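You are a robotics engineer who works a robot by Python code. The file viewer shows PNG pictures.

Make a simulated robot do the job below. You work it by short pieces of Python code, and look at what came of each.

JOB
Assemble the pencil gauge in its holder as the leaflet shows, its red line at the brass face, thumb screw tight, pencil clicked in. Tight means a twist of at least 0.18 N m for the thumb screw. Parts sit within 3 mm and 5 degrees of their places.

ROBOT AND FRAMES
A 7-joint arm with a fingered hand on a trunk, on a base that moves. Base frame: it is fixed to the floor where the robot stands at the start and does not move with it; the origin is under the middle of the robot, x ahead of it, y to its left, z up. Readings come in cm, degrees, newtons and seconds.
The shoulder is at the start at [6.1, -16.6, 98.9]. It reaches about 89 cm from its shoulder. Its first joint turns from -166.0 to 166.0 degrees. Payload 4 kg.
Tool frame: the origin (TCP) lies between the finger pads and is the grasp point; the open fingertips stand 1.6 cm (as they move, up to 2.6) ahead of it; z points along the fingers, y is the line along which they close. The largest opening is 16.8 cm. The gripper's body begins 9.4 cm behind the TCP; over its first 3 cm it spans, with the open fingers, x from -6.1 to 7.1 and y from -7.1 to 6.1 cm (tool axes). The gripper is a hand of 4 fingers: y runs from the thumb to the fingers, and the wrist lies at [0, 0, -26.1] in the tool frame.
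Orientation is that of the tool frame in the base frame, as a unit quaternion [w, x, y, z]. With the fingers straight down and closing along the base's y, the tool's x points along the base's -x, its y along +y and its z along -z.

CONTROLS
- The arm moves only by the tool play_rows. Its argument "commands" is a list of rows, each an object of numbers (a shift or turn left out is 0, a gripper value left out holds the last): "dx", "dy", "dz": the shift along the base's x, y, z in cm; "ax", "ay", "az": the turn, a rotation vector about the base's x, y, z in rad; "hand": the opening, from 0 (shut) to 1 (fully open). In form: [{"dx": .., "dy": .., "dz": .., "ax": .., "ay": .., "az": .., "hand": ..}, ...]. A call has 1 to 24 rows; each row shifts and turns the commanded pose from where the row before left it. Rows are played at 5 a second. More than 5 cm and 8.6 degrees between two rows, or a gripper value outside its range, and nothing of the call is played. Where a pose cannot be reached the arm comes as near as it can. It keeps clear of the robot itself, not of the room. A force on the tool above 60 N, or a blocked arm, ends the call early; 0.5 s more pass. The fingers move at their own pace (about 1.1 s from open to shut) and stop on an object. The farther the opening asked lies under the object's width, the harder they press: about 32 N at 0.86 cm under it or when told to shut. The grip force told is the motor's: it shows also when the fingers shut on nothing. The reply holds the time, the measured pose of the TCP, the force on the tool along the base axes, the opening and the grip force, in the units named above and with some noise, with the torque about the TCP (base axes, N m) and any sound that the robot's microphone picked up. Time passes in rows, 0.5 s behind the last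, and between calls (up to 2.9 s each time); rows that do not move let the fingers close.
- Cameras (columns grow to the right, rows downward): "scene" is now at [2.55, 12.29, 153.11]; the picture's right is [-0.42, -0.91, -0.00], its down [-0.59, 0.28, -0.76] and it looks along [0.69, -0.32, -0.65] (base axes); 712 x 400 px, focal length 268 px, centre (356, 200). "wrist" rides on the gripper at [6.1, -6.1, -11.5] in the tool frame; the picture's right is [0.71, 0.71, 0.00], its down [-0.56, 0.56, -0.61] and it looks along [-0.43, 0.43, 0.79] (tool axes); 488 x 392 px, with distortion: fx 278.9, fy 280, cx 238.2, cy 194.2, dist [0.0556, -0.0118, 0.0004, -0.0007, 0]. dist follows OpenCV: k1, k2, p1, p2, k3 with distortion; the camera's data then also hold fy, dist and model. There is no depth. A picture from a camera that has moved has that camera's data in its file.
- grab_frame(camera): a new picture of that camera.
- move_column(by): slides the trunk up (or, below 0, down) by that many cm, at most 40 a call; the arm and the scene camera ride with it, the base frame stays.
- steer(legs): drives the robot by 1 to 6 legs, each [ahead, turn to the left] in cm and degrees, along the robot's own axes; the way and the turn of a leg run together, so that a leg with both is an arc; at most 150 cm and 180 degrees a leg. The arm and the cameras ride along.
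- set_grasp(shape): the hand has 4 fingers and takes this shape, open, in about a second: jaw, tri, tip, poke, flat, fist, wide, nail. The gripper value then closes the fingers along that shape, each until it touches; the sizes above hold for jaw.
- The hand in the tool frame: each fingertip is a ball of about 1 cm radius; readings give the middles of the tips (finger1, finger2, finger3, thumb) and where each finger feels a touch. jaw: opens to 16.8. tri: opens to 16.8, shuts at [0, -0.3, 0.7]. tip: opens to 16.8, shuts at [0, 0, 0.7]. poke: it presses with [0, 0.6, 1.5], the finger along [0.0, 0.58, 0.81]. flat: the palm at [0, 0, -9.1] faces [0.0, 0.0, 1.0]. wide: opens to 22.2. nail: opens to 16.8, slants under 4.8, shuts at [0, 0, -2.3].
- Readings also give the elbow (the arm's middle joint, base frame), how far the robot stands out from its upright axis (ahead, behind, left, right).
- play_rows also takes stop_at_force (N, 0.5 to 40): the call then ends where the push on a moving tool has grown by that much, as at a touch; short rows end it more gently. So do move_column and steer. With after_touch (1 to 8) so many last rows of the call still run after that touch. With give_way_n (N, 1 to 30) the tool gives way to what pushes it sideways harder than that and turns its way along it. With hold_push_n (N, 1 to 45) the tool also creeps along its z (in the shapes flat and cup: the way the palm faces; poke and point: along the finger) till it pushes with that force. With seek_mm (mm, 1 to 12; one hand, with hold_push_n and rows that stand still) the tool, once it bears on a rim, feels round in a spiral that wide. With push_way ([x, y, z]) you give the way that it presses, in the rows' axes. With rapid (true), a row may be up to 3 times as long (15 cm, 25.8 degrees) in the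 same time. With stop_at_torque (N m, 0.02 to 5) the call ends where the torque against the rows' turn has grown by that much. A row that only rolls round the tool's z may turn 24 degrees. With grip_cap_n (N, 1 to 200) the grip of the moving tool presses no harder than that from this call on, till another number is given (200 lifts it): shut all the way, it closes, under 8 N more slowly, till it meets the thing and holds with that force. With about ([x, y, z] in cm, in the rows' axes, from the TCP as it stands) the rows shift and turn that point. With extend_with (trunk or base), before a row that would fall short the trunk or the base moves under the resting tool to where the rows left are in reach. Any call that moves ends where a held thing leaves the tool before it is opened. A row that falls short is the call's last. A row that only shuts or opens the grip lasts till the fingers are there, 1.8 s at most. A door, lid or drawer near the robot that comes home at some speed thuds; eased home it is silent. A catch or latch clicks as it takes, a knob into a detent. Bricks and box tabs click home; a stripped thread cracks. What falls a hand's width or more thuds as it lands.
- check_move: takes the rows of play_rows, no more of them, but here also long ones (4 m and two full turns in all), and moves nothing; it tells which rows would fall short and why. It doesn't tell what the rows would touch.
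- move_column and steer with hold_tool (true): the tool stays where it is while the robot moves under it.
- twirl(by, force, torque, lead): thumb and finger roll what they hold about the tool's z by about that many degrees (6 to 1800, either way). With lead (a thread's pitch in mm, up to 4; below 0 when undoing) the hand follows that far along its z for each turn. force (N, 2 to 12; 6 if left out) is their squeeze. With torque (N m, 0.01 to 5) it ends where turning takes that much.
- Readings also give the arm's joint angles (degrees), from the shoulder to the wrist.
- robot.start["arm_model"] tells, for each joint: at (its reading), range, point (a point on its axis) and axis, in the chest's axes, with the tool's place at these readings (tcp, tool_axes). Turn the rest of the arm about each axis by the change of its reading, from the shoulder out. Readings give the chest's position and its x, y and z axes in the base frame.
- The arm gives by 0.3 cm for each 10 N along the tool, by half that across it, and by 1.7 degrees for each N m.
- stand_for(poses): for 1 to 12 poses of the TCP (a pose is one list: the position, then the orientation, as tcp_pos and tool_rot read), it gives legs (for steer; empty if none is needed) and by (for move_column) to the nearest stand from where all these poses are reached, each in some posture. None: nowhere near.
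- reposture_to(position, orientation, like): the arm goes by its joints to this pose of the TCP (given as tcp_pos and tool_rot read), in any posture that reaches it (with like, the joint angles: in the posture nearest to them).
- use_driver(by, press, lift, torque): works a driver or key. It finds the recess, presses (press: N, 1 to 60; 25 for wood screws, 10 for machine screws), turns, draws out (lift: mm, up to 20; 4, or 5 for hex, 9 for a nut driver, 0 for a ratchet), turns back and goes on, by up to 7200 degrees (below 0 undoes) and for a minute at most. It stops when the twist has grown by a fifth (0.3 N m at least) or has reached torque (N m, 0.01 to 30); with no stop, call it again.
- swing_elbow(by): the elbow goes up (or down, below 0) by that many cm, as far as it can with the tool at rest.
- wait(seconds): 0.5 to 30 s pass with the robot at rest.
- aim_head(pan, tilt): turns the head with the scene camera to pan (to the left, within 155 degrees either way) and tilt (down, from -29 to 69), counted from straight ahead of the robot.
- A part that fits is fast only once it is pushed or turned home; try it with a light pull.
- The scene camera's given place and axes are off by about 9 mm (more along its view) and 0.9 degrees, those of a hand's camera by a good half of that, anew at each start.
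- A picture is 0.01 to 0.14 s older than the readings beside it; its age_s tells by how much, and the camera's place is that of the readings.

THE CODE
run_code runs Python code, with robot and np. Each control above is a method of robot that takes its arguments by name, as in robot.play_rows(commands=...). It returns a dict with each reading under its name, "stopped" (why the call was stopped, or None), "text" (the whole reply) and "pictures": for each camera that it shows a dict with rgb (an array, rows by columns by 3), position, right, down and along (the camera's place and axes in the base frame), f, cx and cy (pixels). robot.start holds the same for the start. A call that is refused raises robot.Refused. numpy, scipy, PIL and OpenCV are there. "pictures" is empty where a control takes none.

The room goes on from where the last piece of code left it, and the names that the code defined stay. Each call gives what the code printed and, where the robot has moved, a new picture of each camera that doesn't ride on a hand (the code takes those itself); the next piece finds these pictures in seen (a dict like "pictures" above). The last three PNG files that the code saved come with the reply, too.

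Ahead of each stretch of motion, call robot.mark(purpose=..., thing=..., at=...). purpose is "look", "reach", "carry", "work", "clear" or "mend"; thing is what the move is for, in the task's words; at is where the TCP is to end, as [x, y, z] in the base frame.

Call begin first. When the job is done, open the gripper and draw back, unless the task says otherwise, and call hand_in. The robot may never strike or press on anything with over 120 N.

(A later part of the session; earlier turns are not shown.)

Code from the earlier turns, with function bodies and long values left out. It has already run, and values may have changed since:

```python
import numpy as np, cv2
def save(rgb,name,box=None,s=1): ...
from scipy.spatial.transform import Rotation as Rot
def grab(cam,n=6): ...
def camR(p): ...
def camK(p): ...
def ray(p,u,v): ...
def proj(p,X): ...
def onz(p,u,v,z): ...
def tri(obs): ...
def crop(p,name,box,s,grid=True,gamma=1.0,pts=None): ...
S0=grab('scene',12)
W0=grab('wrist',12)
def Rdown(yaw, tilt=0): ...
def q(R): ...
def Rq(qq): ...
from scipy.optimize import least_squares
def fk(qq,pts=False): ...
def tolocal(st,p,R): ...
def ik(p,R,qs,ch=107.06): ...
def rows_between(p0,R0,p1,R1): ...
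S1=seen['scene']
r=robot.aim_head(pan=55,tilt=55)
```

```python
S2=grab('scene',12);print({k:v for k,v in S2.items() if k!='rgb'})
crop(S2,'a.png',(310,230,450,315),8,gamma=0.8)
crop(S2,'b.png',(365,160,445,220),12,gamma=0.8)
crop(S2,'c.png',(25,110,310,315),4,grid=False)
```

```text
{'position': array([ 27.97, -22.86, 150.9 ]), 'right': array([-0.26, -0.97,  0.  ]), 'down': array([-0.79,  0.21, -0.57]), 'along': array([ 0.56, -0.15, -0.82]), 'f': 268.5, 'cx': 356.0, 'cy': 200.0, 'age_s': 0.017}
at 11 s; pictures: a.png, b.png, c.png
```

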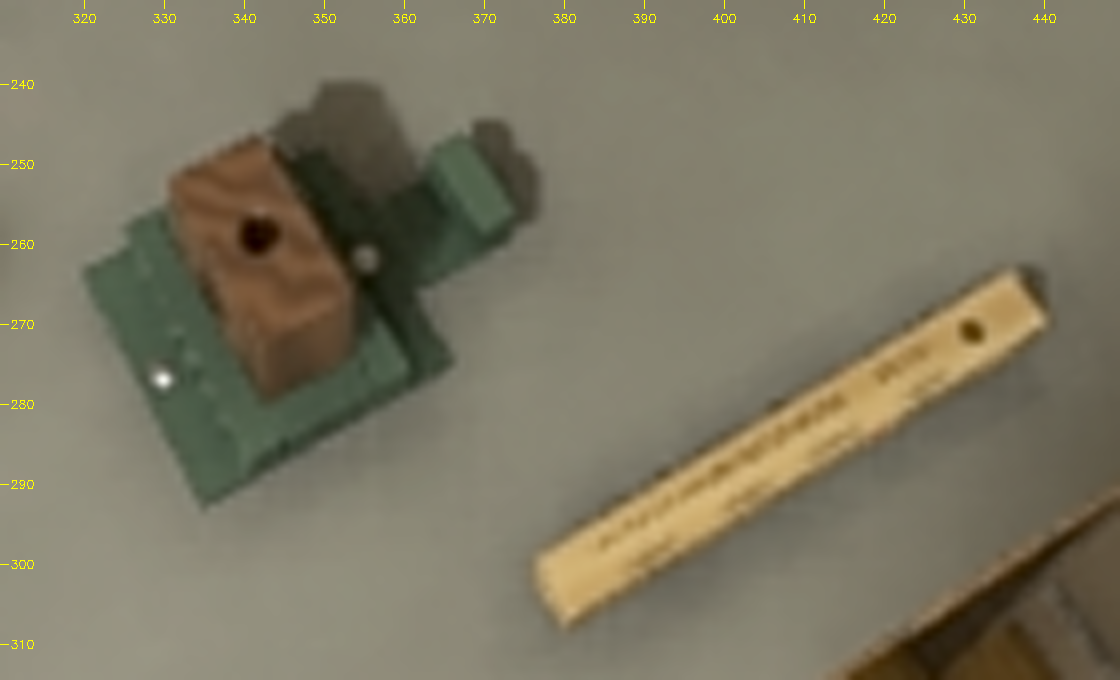

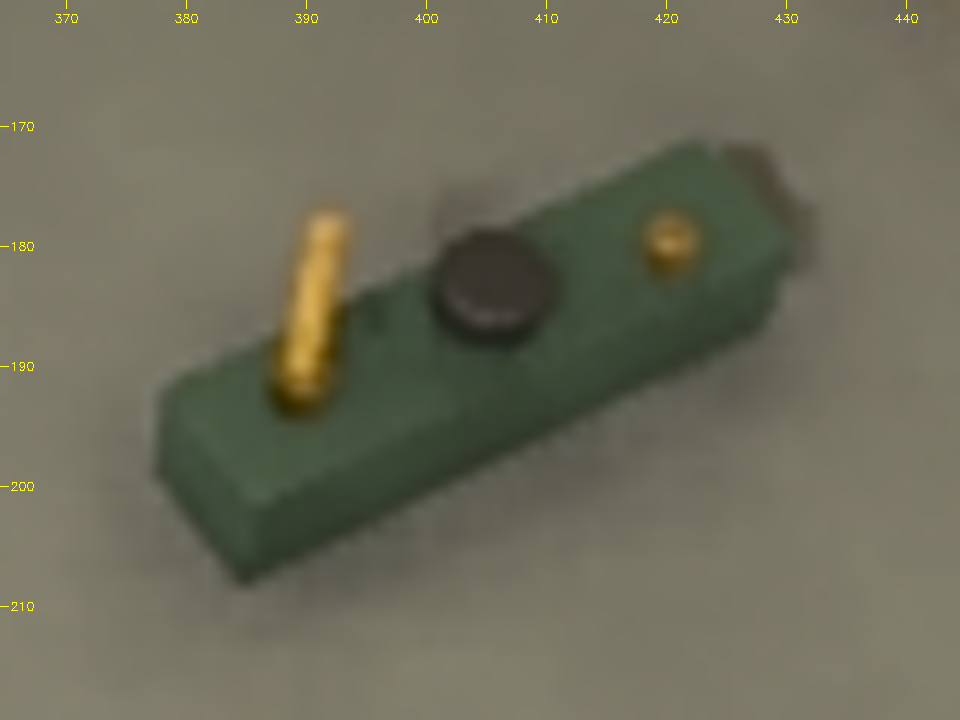

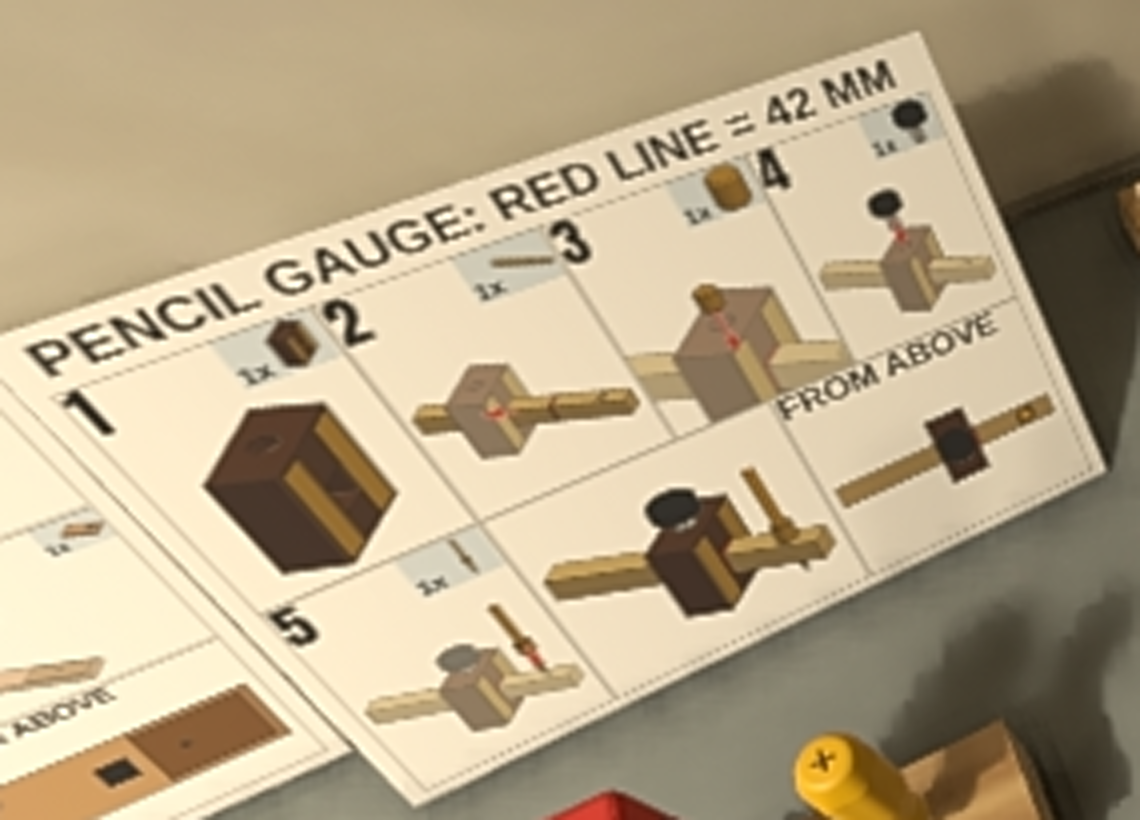

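```python
for n,a,z in [('hole',(341.8,258.8),92.06),('beamhole',(431,271),87.1),('screw',(329.8,277),85.85),('b1',(436.3,263),87.1),('b2',(440.3,269.5),87.1),('b3',(376.2,300),87.1),('b4',(380.3,307.5),87.1),('plate',(335,293),85.5),('plate2',(319.7,263.5),85.5),('plate3',(366.3,274.7),85.5)]:
    print(n,onz(S2,*a,z))
for n,a,b in [('pen top',(414.7,171.3),(391.8,178.3)),('pen collar',(412.4,184),(389.5,191.5)),('knob',(421.7,177.5),(405.7,182.7)),('pad',(430.9,174.6),(420.4,179.4)),('rack',(411,196.6),(385,208.2)),('hole',(398.4,220.9),(341.8,258.8)),('beamhole',(458.3,225.6),(431,271))]:
    print(n,tri([(S0,*a),(S2,*b)]))
```

```text
hole [ 52.65 -25.98  92.06]
beamhole [ 46.06 -46.64  87.1 ]
screw [ 51.38 -22.37  85.85]
b1 [ 47.62 -48.76  87.1 ]
b2 [ 45.82 -49.01  87.1 ]
b3 [ 42.91 -31.62  87.1 ]
b4 [ 41.1  -32.03  87.1 ]
plate [ 47.36 -22.79  85.5 ]
plate2 [ 55.6  -20.58  85.5 ]
plate3 [ 49.75 -31.27  85.5 ]
pen top (array([ 70.33, -44.13,  94.92]), [array([-0.2, -0.2]), array([0.3, 0.3])])
pen collar (array([ 70.54, -44.23,  88.67]), [array([-0.2, -0.2]), array([0.3, 0.3])])
knob (array([ 72.05, -49.71,  89.19]), [array([-0.2, -0.1]), array([0.2, 0.2])])
pad (array([ 72.14, -54.38,  89.17]), [array([-0.2, -0.1]), array([0.2, 0.2])])
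rack (array([ 67.59, -42.19,  85.06]), [array([-0.2, -0.1]), array([0.2, 0.2])])
hole (array([ 52.56, -26.07,  91.92]), [array([-0.4, -0.3]), array([0.5, 0.5])])
beamhole (array([ 46.16, -46.89,  86.55]), [array([-0.2, -0.1]), array([0.2, 0.2])])
at 11 s; pictures: none, as the robot has not moved
```

```python
from scipy.interpolate import PchipInterpolator
LAST=r
def upd(r):
    global LAST
    if 'tcp_pos' in r: LAST=r
    return r
def cur(): return np.array(LAST['tcp_pos'],float),Rq(LAST['tool_rot'])
def yawof(R):
    return (R*Rot.from_quat([0,1,0,0]).inv()).as_euler('zyx',degrees=True)
def show(r):
    R=Rq(r['tool_rot'])
    print('t',r['clock'],'stop',r['stopped'],'pos',r['tcp_pos'],'ypr',yawof(R),'F',r['force'],'M',r['moment'],'w',r['gripper_width'],'g',r['grip_force'])
    print('  tips',r['fingertips'],'q',r['joint angles'])
    known=('clock','tcp_pos','tool_rot','force:','moment','gripper_width','grip_force','shape','fingertips','joint angles','elbow','trunk travel','robot x','stands out','chest','head pan')
    for l in r['text'].split('\n'):
        if not l.startswith(known): print('  >',l)
def path(wps,R1=None,hand=None,v=4.0,w=7.5,nmin=3,start=None,hand0=None):
    p0,R0=start if start is not None else cur()
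    P=np.array([p0]+[np.array(x,float) for x in wps])
    seg=np.maximum(np.linalg.norm(np.diff(P,axis=0),axis=1),1e-6);s=np.r_[0,np.cumsum(seg)]
    f=PchipInterpolator(s/s[-1],P,axis=0)
    rv=np.zeros(3) if R1 is None else (R1*R0.inv()).as_rotvec()
    n=nmin
    while True:
        k=np.arange(n)+.5; wt=np.minimum(1,np.minimum(k,n-k)/2.5); t=np.r_[0,np.cumsum(wt)]/wt.sum()
        X=f(np.clip(t,0,1));d=np.diff(X,axis=0);dt=np.diff(t)
        if np.linalg.norm(d,axis=1).max()<=v and np.degrees(np.linalg.norm(rv))*dt.max()<=w: break
        n+=1
    rows=[]
    for i in range(n):
        a=rv*dt[i];row=dict(dx=float(d[i,0]),dy=float(d[i,1]),dz=float(d[i,2]),ax=float(a[0]),ay=float(a[1]),az=float(a[2]))
        if hand is not None: row['hand']=float(hand if hand0 is None else hand0+(hand-hand0)*t[i+1])
        rows.append(row)
    return rows
def play(rows,**k):
    r=upd(robot.play_rows(commands=rows,**k));show(r);return r
A=np.array([np.cos(np.radians(15)),np.sin(np.radians(15)),0]);B=np.array([-A[1],A[0],0]);Z=np.array([0,0,1.])
rows=path([[12,-64.5,111],[40,-54,105]],Rdown(35),v=4.3)
print(len(rows));print(robot.check_move(commands=rows)['text'])
print(r['tool_rot'],B@[12,-64.5,0],B@[40,-54,0])
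```

```text
19
every row is in reach
fingertips at the last pose, as now bent (base frame): [[32.4, -59.2, 104.2], [34.7, -46.3, 104.2], [47.6, -48.6, 104.2], [45.4, -61.5, 104.2]]
[0.0, 0.572, 0.82, 0.0] -65.40804433687515 -62.51275642371052
at 11 s; pictures: scene
```

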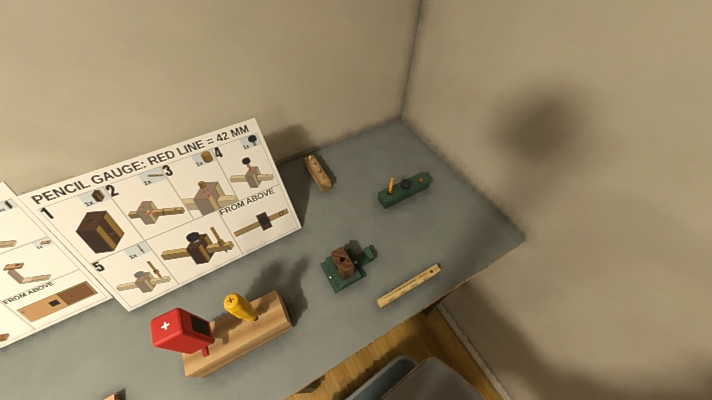

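```python
robot.mark(purpose='reach',thing='beam',at=[43,-51,103])
r=play(path([[12,-64.5,111],[43,-51,103]],Rdown(38),v=4.3))
W1=grab('wrist',8);W1['tcp']=cur()
save(W1['rgb'],'a.png',None,2)
```

```text
t 15.4 stop None pos [43.05, -50.91, 103.17] ypr [37.92  0.15  0.07] F [-0.2, 0.3, -0.2] M [0.02, -0.01, -0.03] w 16.78 g 0.0
  tips [[9.33, -0.07, 0.67], [0.02, 9.32, 0.68], [-9.22, -0.06, 0.71], [0.07, -9.33, 0.7]] q [5.6, -80.6, -4.7, 110.7, -0.6, 74.2, -122.3]
  > joints allow a turn about the tool's z of: [290.0, -50.0]
at 15 s; pictures: scene, a.png
```

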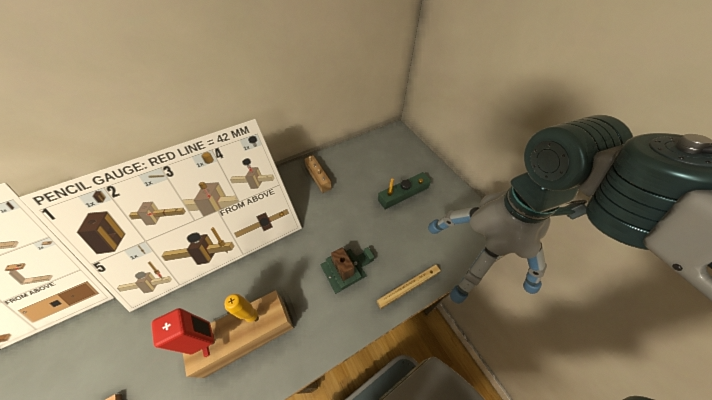

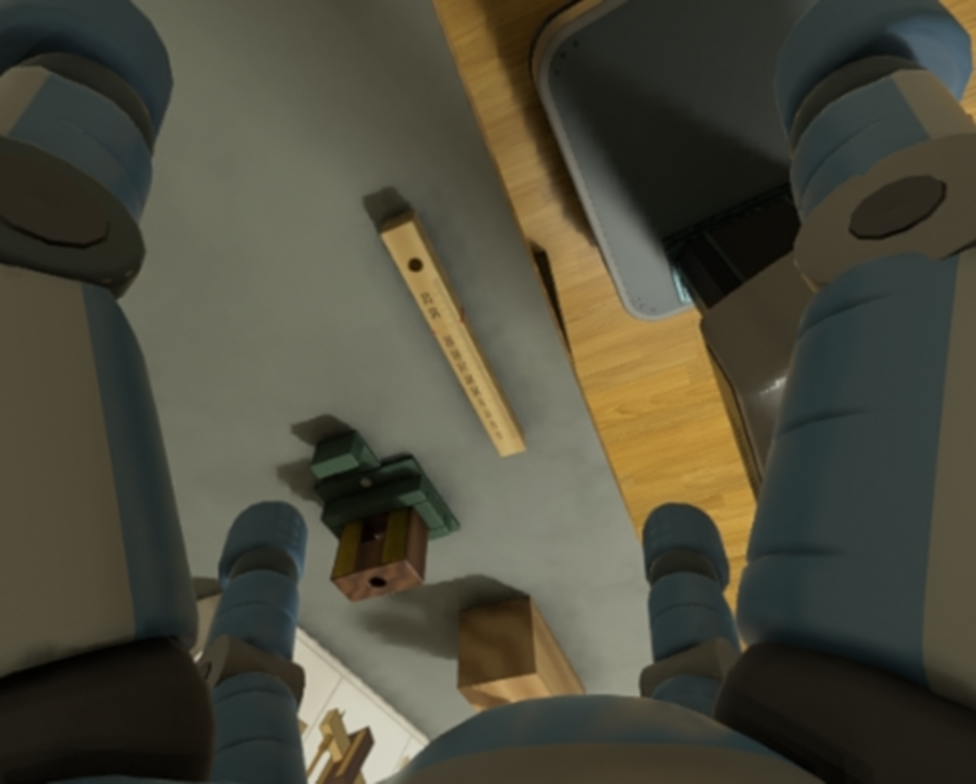

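```python
W1=grab('wrist',16);W1['tcp']=cur()
crop(W1,'a.png',(145,205,240,310),10,gamma=0.6)
crop(W1,'b.png',(175,95,275,235),8,gamma=0.8)
```

```text
at 15 s; pictures: a.png, b.png
```

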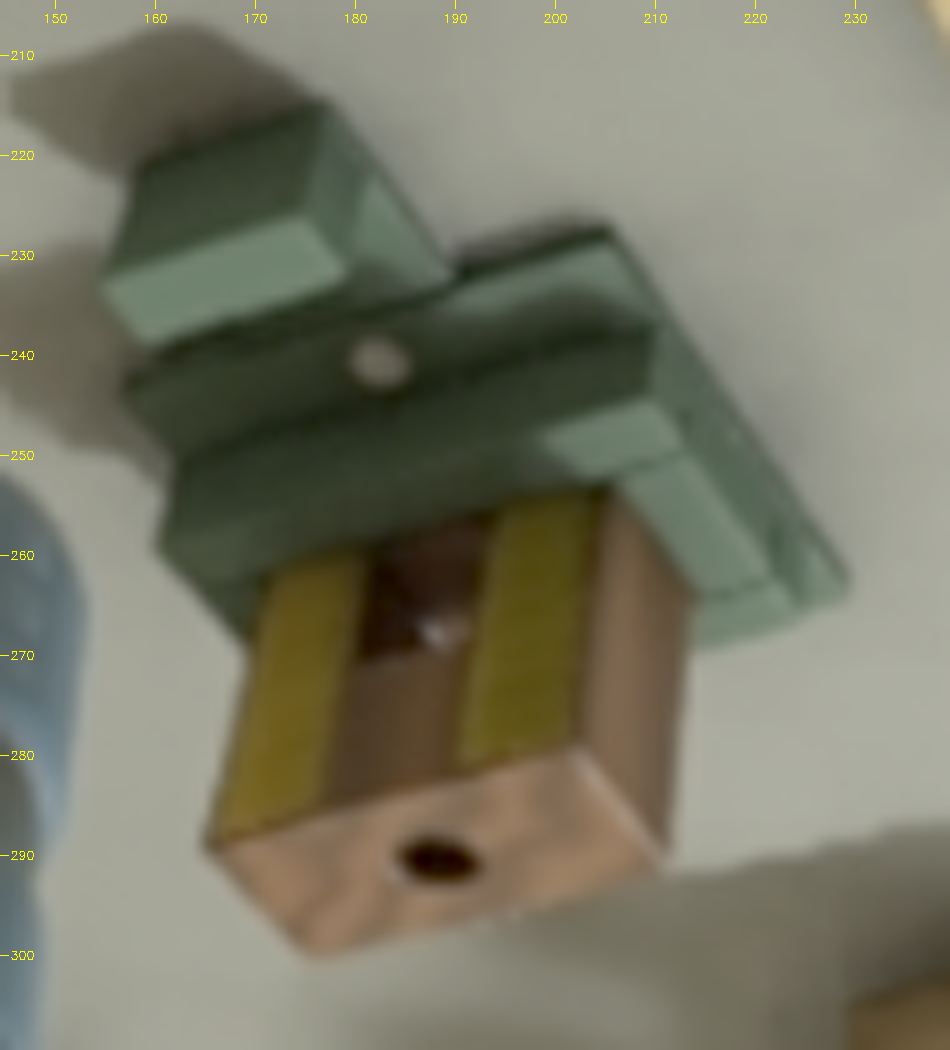

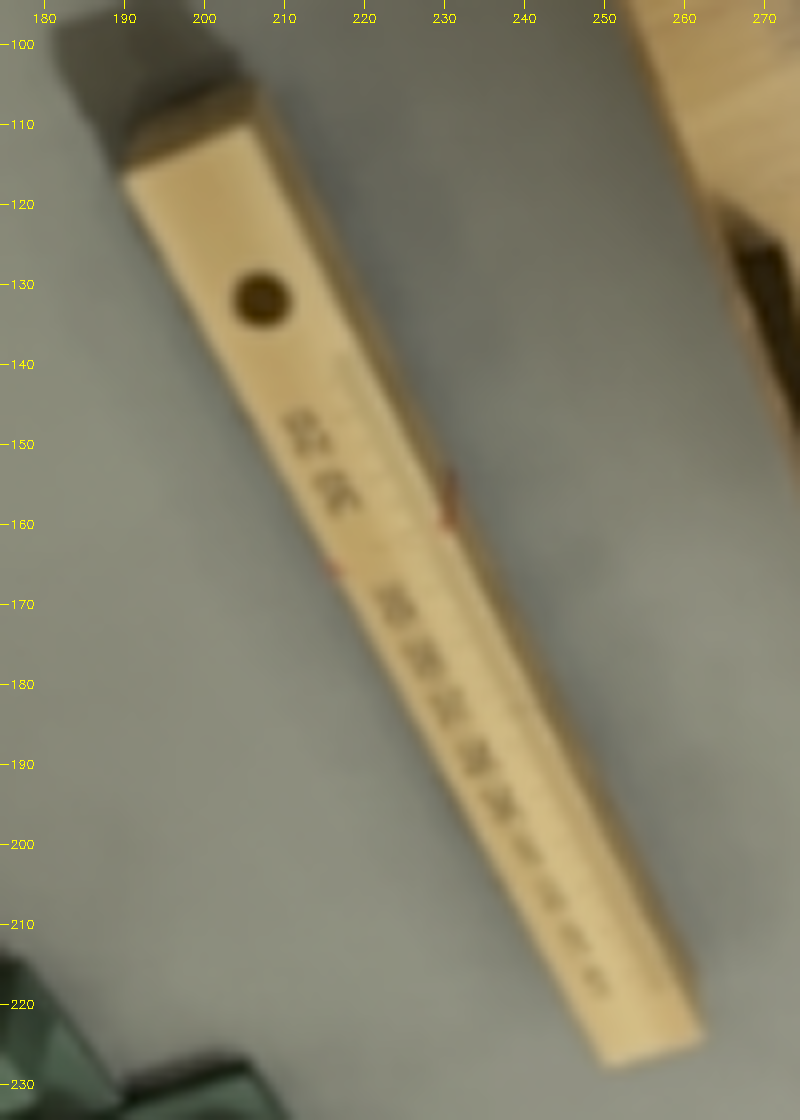

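```python
def corr(p,c):
    R=camR(p);q_=dict(p);R2=Rot.from_rotvec(c[3:]).as_matrix()@R
    q_['position']=p['position']+R.T@c[:3];q_['right'],q_['down'],q_['along']=R2;return q_
V={'S0':S0,'S2':S2,'W0':W0,'W1':W1}
OBS={
'S0':{'bFR':(459.6,221.3),'bFL':(464.2,224),'bhole':(458.3,225.6),'sFR':(395,214.4),'sBR':(388.8,218.7),'shole':(398.4,220.9),'scrB':(388.9,240),'plBL':(396.7,248.8),'plBR':(378.5,234),'rFR':(409,217),'pentop':(414.7,171.3),'knob':(421.7,177.5),'pad':(430.9,174.6)},
'S2':{'bFR':(436.3,263),'bFL':(440.3,269.5),'bBR':(376.2,300),'bBL':(380.3,307.5),'bhole':(431,271),'shole':(341.8,258.8),'scrB':(329.8,277),'scrF':(355.2,261.8),'sFR':(341.8,246.2),'sBR':(330.3,252.2),'rFR':(367.8,246),'rFL':(373.8,256),'rBL':(369.5,258.8),'rBR':(362.8,248.7),'plBL':(335,293),'plBR':(319.7,263.5),'pentop':(391.8,178.3),'knob':(405.7,182.7),'pad':(420.4,179.4)},
'W0':{'bFR':(73.8,151.5),'bFL':(76.3,142.3),'bBR':(184,197.2),'bBL':(187.6,190),'bhole':(91,153.8),'shole':(172.6,263.4),'scrB':(196.3,243.7),'scrF':(160.4,231),'sFR':(159,269.8),'sBR':(173.8,274.4),'sBL':(186,256),'sFL':(171,251.5),'plBR':(190.8,256.3),'rFR':(132.7,235),'rFL':(140.5,223.5),'rBR':(138.4,237),'red':(120.8,161.3)},
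'W1':{'bFR':(189.8,116.4),'bFL':(205.8,109.8),'bBR':(250.2,228.2),'bBL':(262.8,224.3),'bhole':(207.3,132),'shole':(188.3,290.5),'scrF':(182.5,240.8),'sFR':(165,289),'sBR':(175.5,300.7),'sBL':(211.4,290.7),'sFL':(202.5,279.3),'rFR':(154.6,232.6),'rFL':(174.6,226),'rBL':(179.2,231.7),'rBR':(159.6,238.8),'red':(230.6,161.3)}}
CW=np.zeros(6);CS=np.zeros(6)
def ba(verbose=True):
    global CW,CS,PTS
    names=sorted({n for v in OBS.values() for n in v if sum(n in u for u in OBS.values())>1})
    X0=np.array([tri([(V[k],*OBS[k][n]) for k in OBS if n in OBS[k]])[0] for n in names])
    keys=list(OBS)
    def f(x):
        cw,cs=x[:6],x[6:12];pv=x[12:12+6*len(keys)].reshape(-1,6);X=x[12+6*len(keys):].reshape(-1,3);res=[cw[:3]/.3,cw[3:]/.006,cs[:3]/.6,cs[3:]/.01]
        for j,k in enumerate(keys):
            p=corr(V[k],(cw if k[0]=='W' else cs)+pv[j]);idx=[i for i,n in enumerate(names) if n in OBS[k]]
            res.append(((proj(p,X[idx])-np.array([OBS[k][names[i]] for i in idx]))/.35).ravel())
            s=3 if k in('S0','W0') else 1
            res+= [pv[j,:3]/(.04*s),pv[j,3:]/(.001*s)]
        return np.concatenate(res)
    s=least_squares(f,np.r_[np.zeros(12+6*len(keys)),X0.ravel()],loss='soft_l1')
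    CW,CS=s.x[:6],s.x[6:12];X=s.x[12+6*len(keys):].reshape(-1,3);PTS=dict(zip(names,X))
    C=np.linalg.inv(s.jac.T@s.jac);sd=np.sqrt(np.diag(C))
    print('cost',s.cost,'CW',CW[:3],np.degrees(CW[3:]),'sd',sd[:3],np.degrees(sd[3:6]),'CS',CS[:3],np.degrees(CS[3:]))
    if verbose:
        for i,n in enumerate(names): print(n,PTS[n],'ab',np.array([A@PTS[n],B@PTS[n]]),sd[12+6*len(keys)+3*i:][:3])
ba()
```

```text
cost 27.631601886250962 CW [ 0.09 -0.1  -0.14] [-0.22  0.05  0.05] sd [0.24 0.3  0.32] [0.33 0.28 0.29] CS [ 0.19 -0.09  1.4 ] [-0.03  0.05  0.39]
bBL [ 41.82 -32.57  86.9 ] ab [ 31.97 -42.29] [0.24 0.28 0.43]
bBR [ 43.58 -32.09  86.9 ] ab [ 33.79 -42.28] [0.24 0.25 0.42]
bFL [ 46.48 -49.24  86.86] ab [ 32.15 -59.6 ] [0.24 0.27 0.44]
bFR [ 48.21 -48.8   86.88] ab [ 33.94 -59.62] [0.24 0.26 0.44]
bhole [ 46.76 -46.89  86.89] ab [ 33.03 -57.39] [0.24 0.26 0.43]
knob [ 71.86 -49.26  89.87] ab [ 56.66 -66.18] [0.53 0.4  0.72]
pad [ 71.9  -53.77  89.94] ab [ 55.54 -70.55] [0.56 0.46 0.75]
pentop [ 70.19 -43.84  95.39] ab [ 56.46 -60.52] [0.49 0.34 0.64]
plBL [ 47.74 -23.3   85.65] ab [ 40.08 -34.86] [0.27 0.27 0.47]
plBR [ 55.7  -21.06  85.74] ab [ 48.35 -34.76] [0.27 0.27 0.46]
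rBL [ 53.24 -33.22  87.48] ab [ 42.82 -45.86] [0.24 0.25 0.43]
rBR [ 56.17 -32.44  87.68] ab [ 45.86 -45.87] [0.25 0.28 0.45]
rFL [ 53.62 -34.24  87.35] ab [ 42.93 -46.95] [0.27 0.36 0.52]
rFR [ 56.54 -33.59  87.62] ab [ 45.92 -47.08] [0.25 0.25 0.44]
red [ 44.76 -43.15  87.08] ab [ 32.07 -53.26] [0.24 0.25 0.42]
sBL [ 49.79 -25.81  91.97] ab [ 41.42 -37.82] [0.24 0.25 0.41]
sBR [ 55.27 -24.19  92.  ] ab [ 47.13 -37.67] [0.24 0.25 0.42]
sFL [ 50.54 -28.43  91.96] ab [ 41.46 -40.54] [0.23 0.25 0.41]
sFR [ 56.03 -27.01  91.97] ab [ 47.13 -40.6 ] [0.24 0.25 0.42]
scrB [ 51.72 -22.83  85.97] ab [ 44.05 -35.44] [0.25 0.26 0.44]
scrF [ 53.89 -29.8   85.92] ab [ 44.34 -42.74] [0.24 0.25 0.45]
shole [ 52.93 -26.35  92.03] ab [ 44.3  -39.15] [0.23 0.25 0.41]
at 15 s; pictures: none, as the robot has not moved
```

```python
E=(PTS['bFL']+PTS['bFR'])/2;T=(PTS['bBL']+PTS['bBR'])/2;u=(T-E);u[2]=0;u/=np.linalg.norm(u)
yb=np.degrees(np.arctan2(u[1],u[0]))-45;G=E+2.7*u;print(G,yb)
robot.mark(purpose='reach',thing='beam',at=[G[0],G[1],87.8])
r=play(path([[G[0]-.3,G[1]-.4,96],[G[0],G[1],92]],Rdown(yb),hand=0.34,hand0=1,v=2.5))
W2=grab('wrist',12);W2['tcp']=cur()
crop(W2,'a.png',(0,0,488,392),2,pts=proj(corr(W2,CW),[PTS[k] for k in ['bFL','bFR','bBL','bBR','bhole','red','shole']]))
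```

```text
[ 46.62 -46.42  86.87] 60.53755321267228
t 17.5 stop None pos [46.51, -46.42, 91.87] ypr [60.57  0.   -0.  ] F [0.0, -0.4, 0.7] M [-0.02, -0.05, 0.01] w 6.23 g 8.3
  tips [[3.99, 0.06, 0.58], [-0.02, 3.96, 0.61], [-3.98, -0.02, 0.56], [0.03, -3.78, 0.58]] q [3.5, -85.9, 10.2, 116.1, 0.2, 53.7, -138.2]
  > joints allow a turn about the tool's z of: [310.0, -30.0]
at 18 s; pictures: scene, a.png
```

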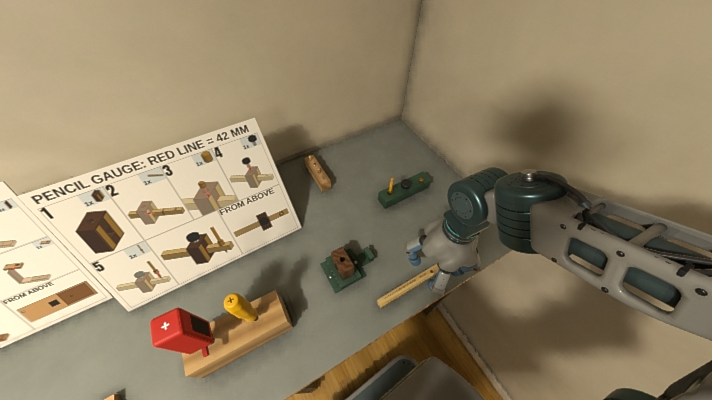

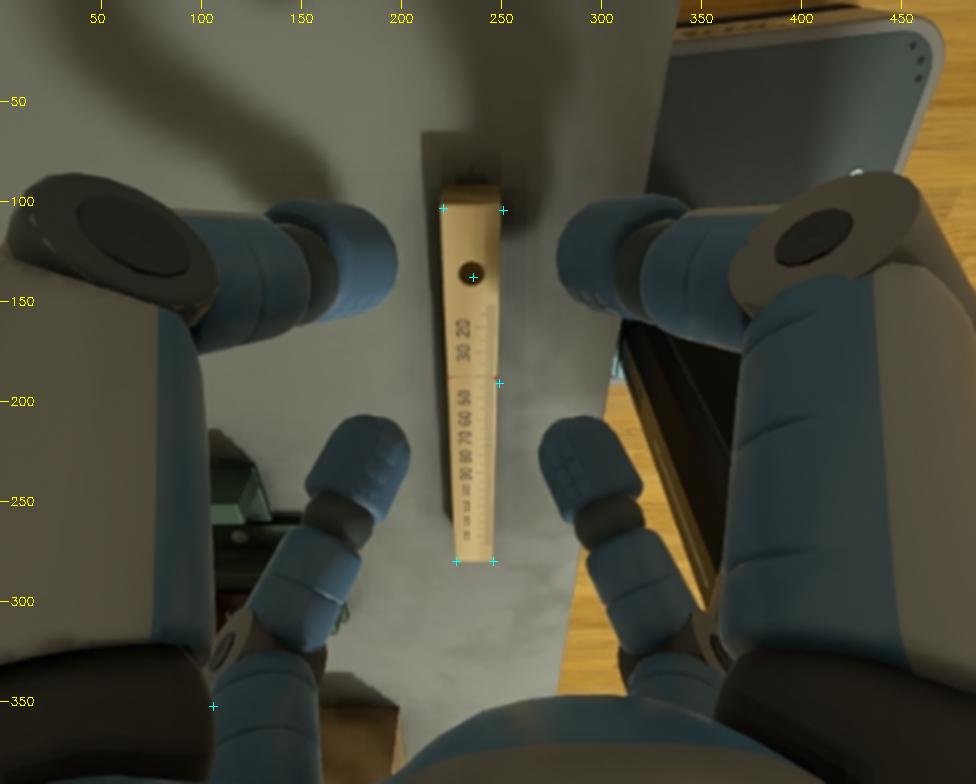

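```python
W2=grab('wrist',12);W2['tcp']=cur()
crop(W2,'a.png',(200,80,270,200),9,gamma=0.8)
crop(W2,'b.png',(200,180,270,295),9,gamma=0.8)
crop(W2,'c.png',(95,215,185,330),8,gamma=0.55)
```

```text
at 18 s; pictures: a.png, b.png, c.png
```

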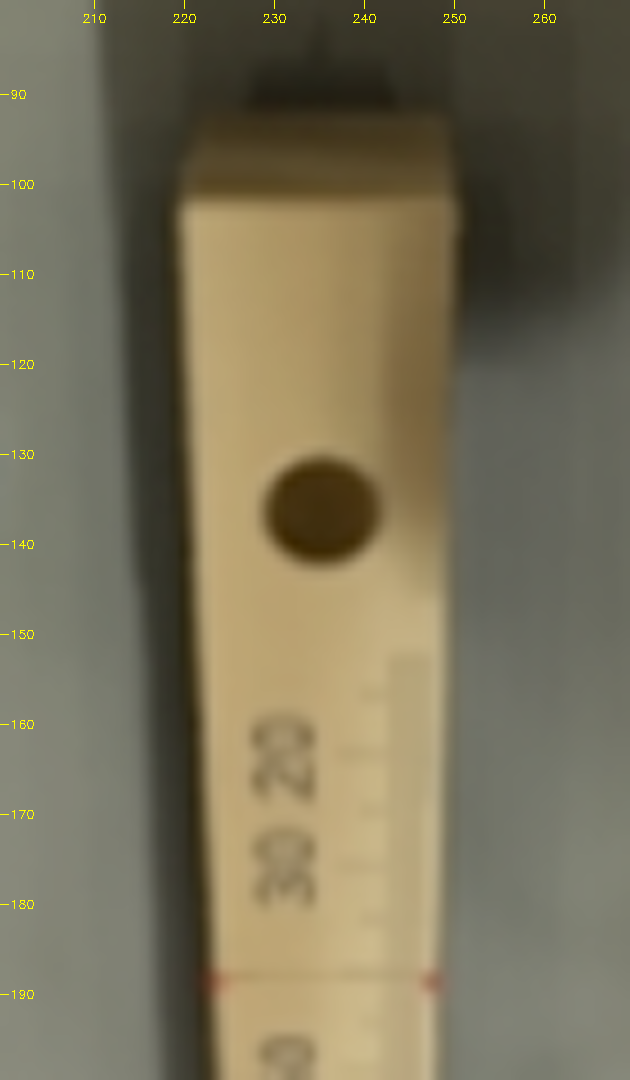

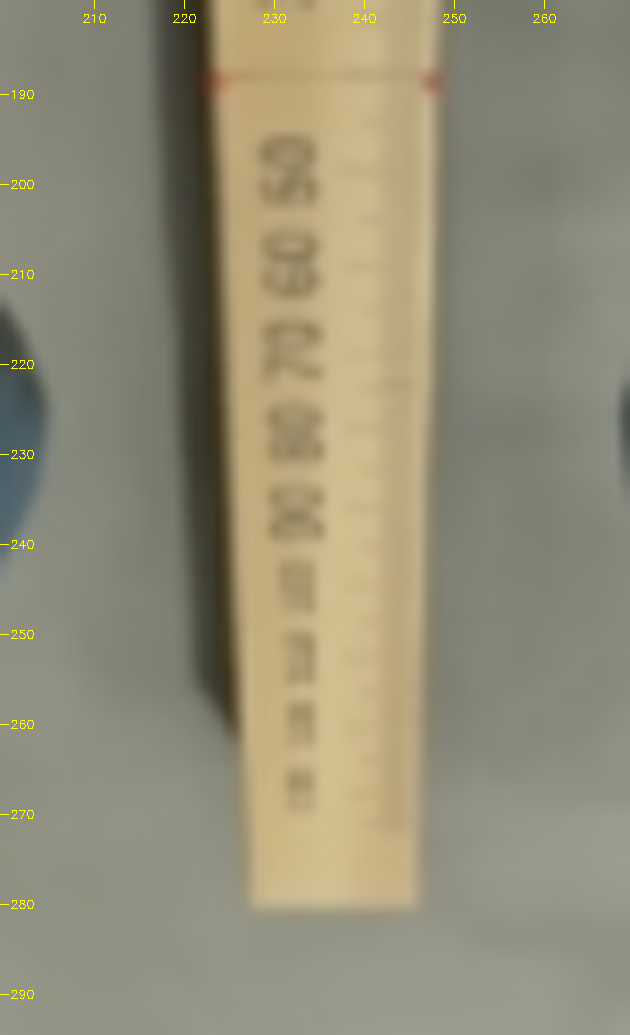

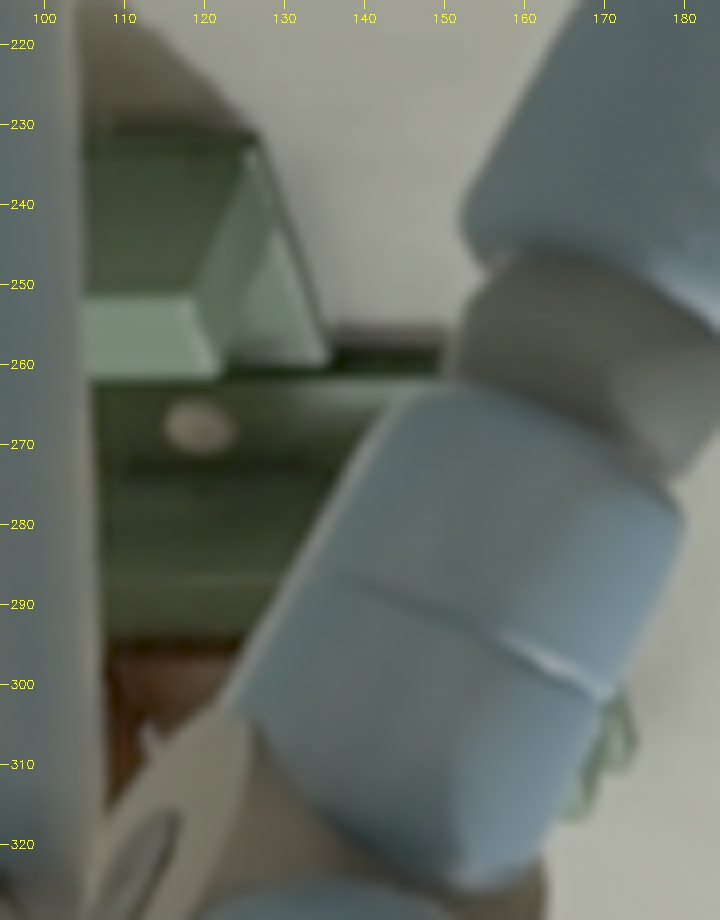

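```python
V['W2']=W2
OBS['W2']={'bFR':(219.4,101.8),'bFL':(250.6,101.6),'bBR':(227.3,280.4),'bBL':(246,280.4),'bhole':(235.4,136.3),'red':(247.8,188.5),'rFL':(118.6,251.5),'rBL':(122.5,261.7),'scrF':(119.6,267.8),'rbot':(126.5,231),'bbot':(249.3,92.5)}
OBS['W1'].update({'rbot':(177.2,214.3),'bbot':(206,104.3)});OBS['W0'].update({'rbot':(141.5,215.3),'bbot':(80.3,137)})
ba()
p=corr(W2,CW)
def tipsw(r):
    return np.array(r['tcp_pos'])+Rq(r['tool_rot']).apply(np.array(r['fingertips']))
tp=tipsw(LAST);pts=list(proj(p,tp))
for t in tp:
    d=t-p['position'];d/=np.linalg.norm(d);e1=np.cross(d,Z);e1/=np.linalg.norm(e1);e2=np.cross(d,e1)
    pts+=list(proj(p,[t+e1*np.cos(a)+e2*np.sin(a) for a in np.arange(0,6.28,.3)]))
crop(W2,'a.png',(120,80,360,290),5,gamma=0.7,pts=pts)
```

```text
cost 35.36500341996146 CW [-0.05  0.08  0.02] [-0.33  0.05  0.03] sd [0.19 0.25 0.26] [0.27 0.25 0.27] CS [ 0.24 -0.16  1.69] [-0.02  0.14  0.43]
bBL [ 41.99 -32.57  87.03] ab [ 32.13 -42.33] [0.16 0.2  0.34]
bBR [ 43.72 -32.07  87.01] ab [ 33.93 -42.29] [0.16 0.17 0.33]
bFL [ 46.63 -49.15  86.9 ] ab [ 32.32 -59.54] [0.18 0.17 0.34]
bFR [ 48.4  -48.66  86.92] ab [ 34.16 -59.53] [0.18 0.17 0.34]
bbot [ 46.69 -49.2   85.44] ab [ 32.36 -59.61] [0.18 0.17 0.35]
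bhole [ 46.92 -46.78  86.94] ab [ 33.21 -57.33] [0.17 0.17 0.33]
knob [ 71.91 -49.12  89.92] ab [ 56.75 -66.06] [0.48 0.35 0.62]
pad [ 71.95 -53.6   90.  ] ab [ 55.63 -70.4 ] [0.51 0.4  0.65]
pentop [ 70.26 -43.74  95.41] ab [ 56.55 -60.43] [0.44 0.3  0.56]
plBL [ 47.88 -23.31  85.66] ab [ 40.22 -34.91] [0.22 0.2  0.41]
plBR [ 55.81 -21.06  85.77] ab [ 48.45 -34.79] [0.22 0.2  0.37]
rBL [ 53.29 -33.19  87.68] ab [ 42.89 -45.85] [0.18 0.19 0.33]
rBR [ 56.28 -32.39  87.73] ab [ 45.98 -45.85] [0.2  0.21 0.36]
rFL [ 53.67 -34.29  87.56] ab [ 42.97 -47.01] [0.18 0.2  0.34]
rFR [ 56.66 -33.53  87.66] ab [ 46.05 -47.05] [0.19 0.19 0.35]
rbot [ 53.77 -34.31  85.23] ab [ 43.06 -47.06] [0.18 0.19 0.34]
red [ 44.96 -43.06  87.  ] ab [ 32.28 -53.23] [0.17 0.17 0.33]
sBL [ 49.93 -25.79  92.  ] ab [ 41.56 -37.83] [0.18 0.18 0.34]
sBR [ 55.38 -24.18  92.03] ab [ 47.24 -37.69] [0.19 0.19 0.34]
sFL [ 50.68 -28.39  91.99] ab [ 41.6  -40.54] [0.18 0.18 0.34]
sFR [ 56.15 -26.99  92.  ] ab [ 47.25 -40.6 ] [0.19 0.18 0.34]
scrB [ 51.84 -22.82  86.02] ab [ 44.17 -35.46] [0.2  0.19 0.36]
scrF [ 54.02 -29.77  85.92] ab [ 44.47 -42.74] [0.18 0.18 0.34]
shole [ 53.05 -26.33  92.06] ab [ 44.43 -39.16] [0.18 0.18 0.33]
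at 18 s; pictures: a.png
```

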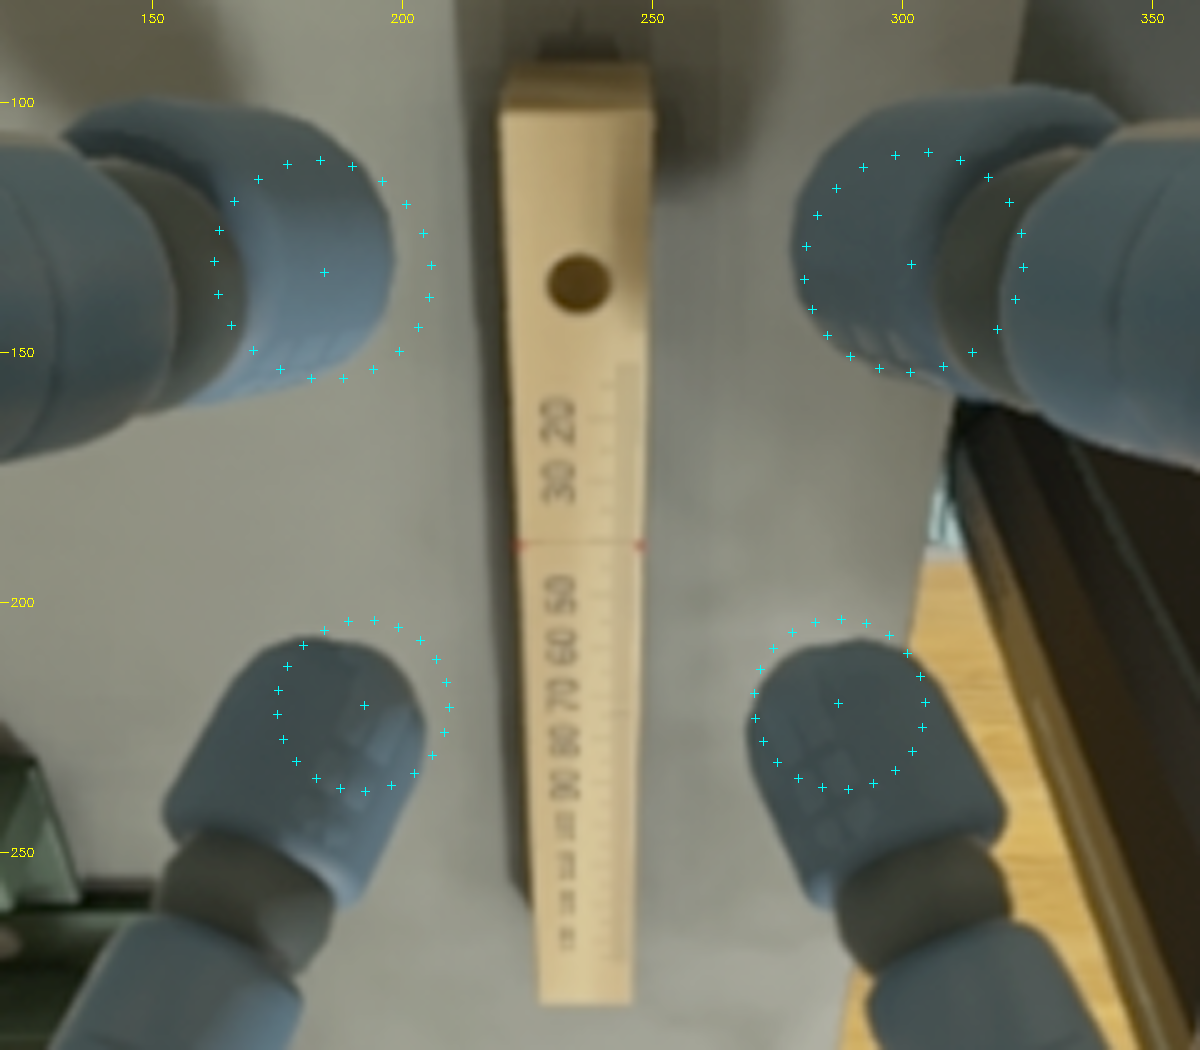

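```python
robot.mark(purpose='reach',thing='beam',at=[46.65,-46.42,86.95])
d=0.1*A-0.04*B
rows=[dict(dx=d[0]/2,dy=d[1]/2,dz=-1.5),dict(dx=d[0]/2,dy=d[1]/2,dz=-1.8),dict(dz=-0.9)]+[dict(dz=-0.15)]*10+[dict(dz=0.1)]
r=play(rows,stop_at_force=3,after_touch=1)
W3=grab('wrist',8);W3['tcp']=cur()
crop(W3,'a.png',(0,0,488,392),2)
```

```text
t 21.5 stop None pos [46.69, -46.42, 86.72] ypr [60.41 -0.06 -0.1 ] F [0.1, 0.0, 1.0] M [0.03, 0.04, -0.01] w 5.71 g 0.0
  tips [[3.78, 0.03, 0.65], [0.02, 3.85, 0.64], [-3.74, 0.06, 0.72], [0.08, -3.81, 0.71]] q [3.5, -85.8, 16.9, 119.0, 0.1, 44.0, -138.2]
  > joints allow a turn about the tool's z of: [310.0, -30.0]
  > a touch in row 10; it went on from row 14
at 22 s; pictures: scene, a.png
```

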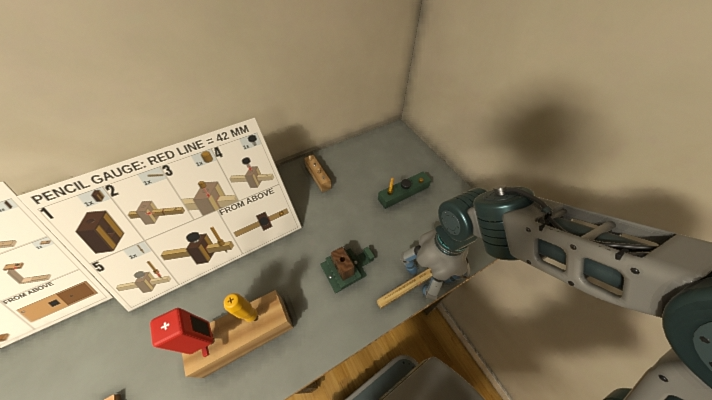

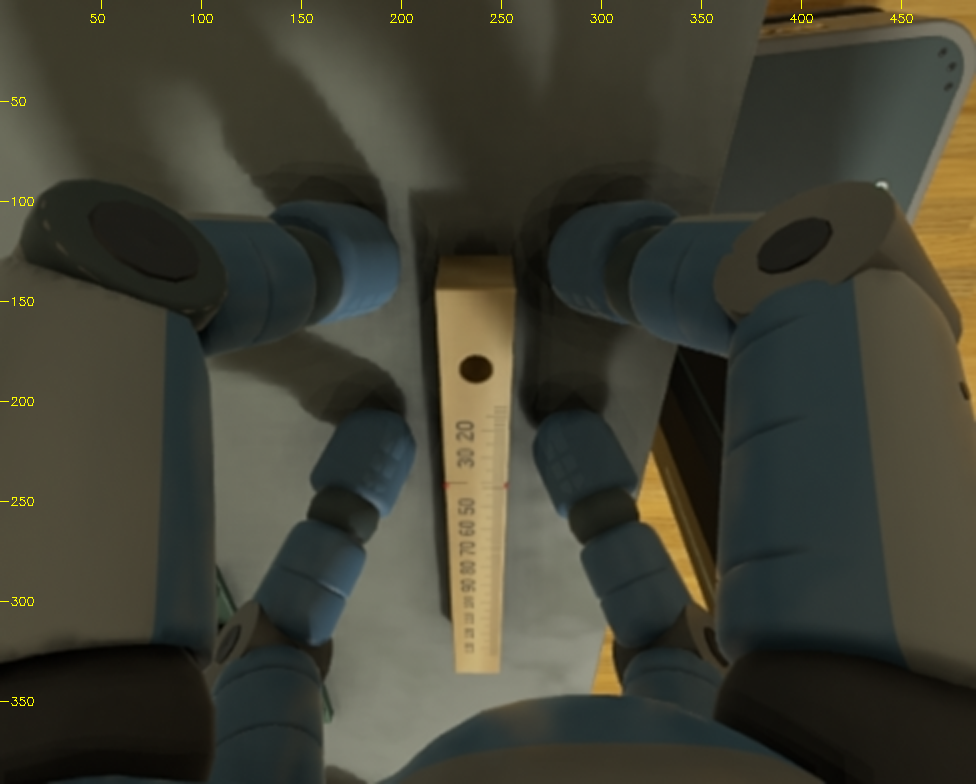

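```python
W3=grab('wrist',12);W3['tcp']=cur()
robot.mark(purpose='reach',thing='beam',at=[46.69,-46.42,86.75])
r=play([dict(dz=0.04,hand=0.22),dict(hand=0.0),dict(hand=0)],grip_cap_n=25)
W4=grab('wrist',8);W4['tcp']=cur()
crop(W4,'a.png',(0,0,488,392),2)
```

```text
t 22.7 stop None pos [46.72, -46.44, 86.88] ypr [60.41 -0.06 -0.1 ] F [0.2, 0.3, -1.0] M [0.02, 0.01, 0.01] w 4.29 g 25.0
  tips [[1.95, 0.0, 0.27], [0.06, 2.11, 0.12], [-2.22, 0.03, 0.32], [-0.06, -2.28, 0.25]] q [3.5, -85.7, 16.7, 119.0, 0.1, 44.2, -138.2]
  > mean force: [-0.07, 0.22, 0.11]
  > touch: [[1.54, -0.39, 0.09], [-0.52, 1.76, 0.18], [-1.7, 0.39, 0.22], [0.49, -1.95, 0.32]]
  > joints allow a turn about the tool's z of: [310.0, -30.0]
at 23 s; pictures: scene, a.png
```

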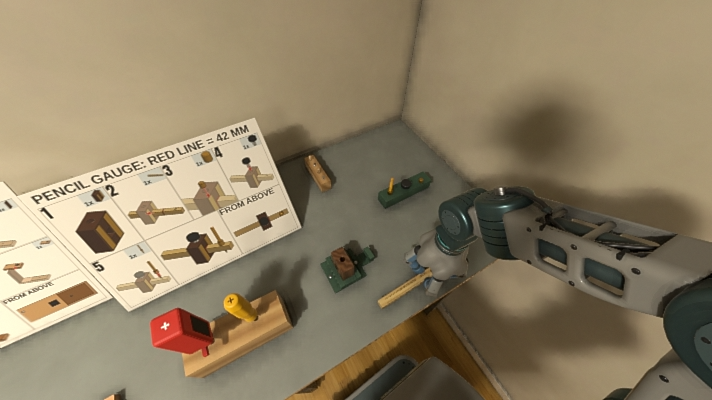

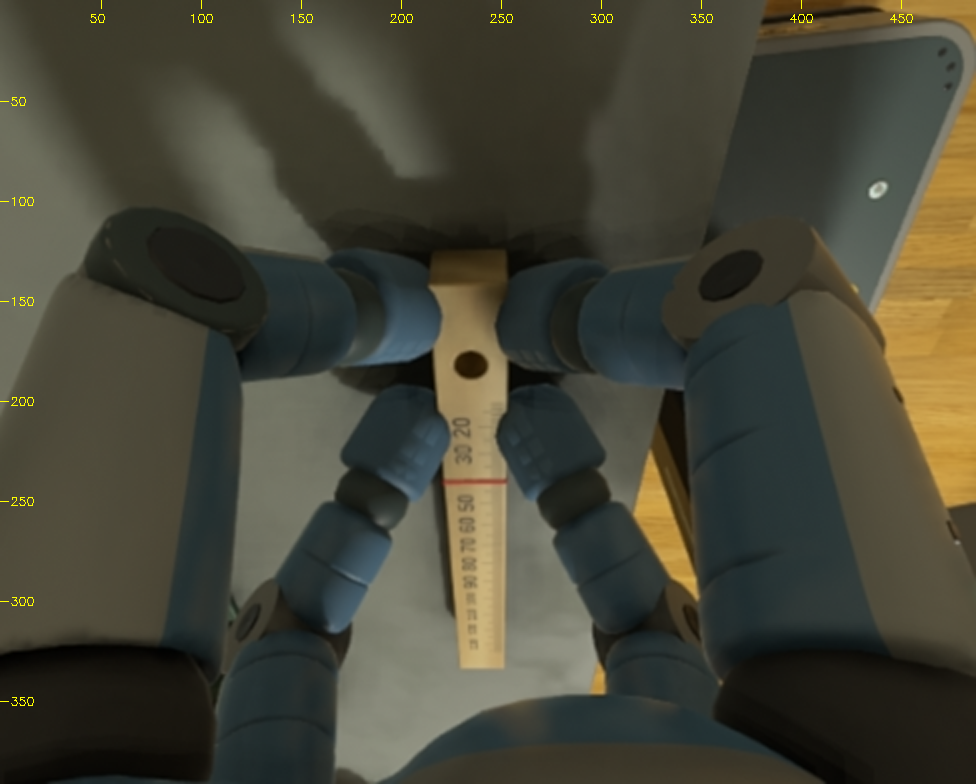

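```python
W4=grab('wrist',12);W4['tcp']=cur();R4=LAST
p=corr(W4,CW)
crop(W4,'a.png',(160,110,320,260),7,gamma=0.7)
crop(W3,'b.png',(160,110,320,260),7,gamma=0.7)
print(LAST.keys())
```

```text
dict_keys(['stopped', 'text', 'clock', 'tcp_pos', 'tool_rot', 'force', 'mean force', 'moment', 'gripper_width', 'grip_force', 'shape', 'fingertips', 'touch', 'joint angles', 'elbow', "joints allow a turn about the tool's z of", 'trunk travel left (down, up)', 'robot x, y, heading', 'stands out', 'chest position', 'chest axes', 'head pan, tilt', 'pictures'])
at 23 s; pictures: a.png, b.png
```

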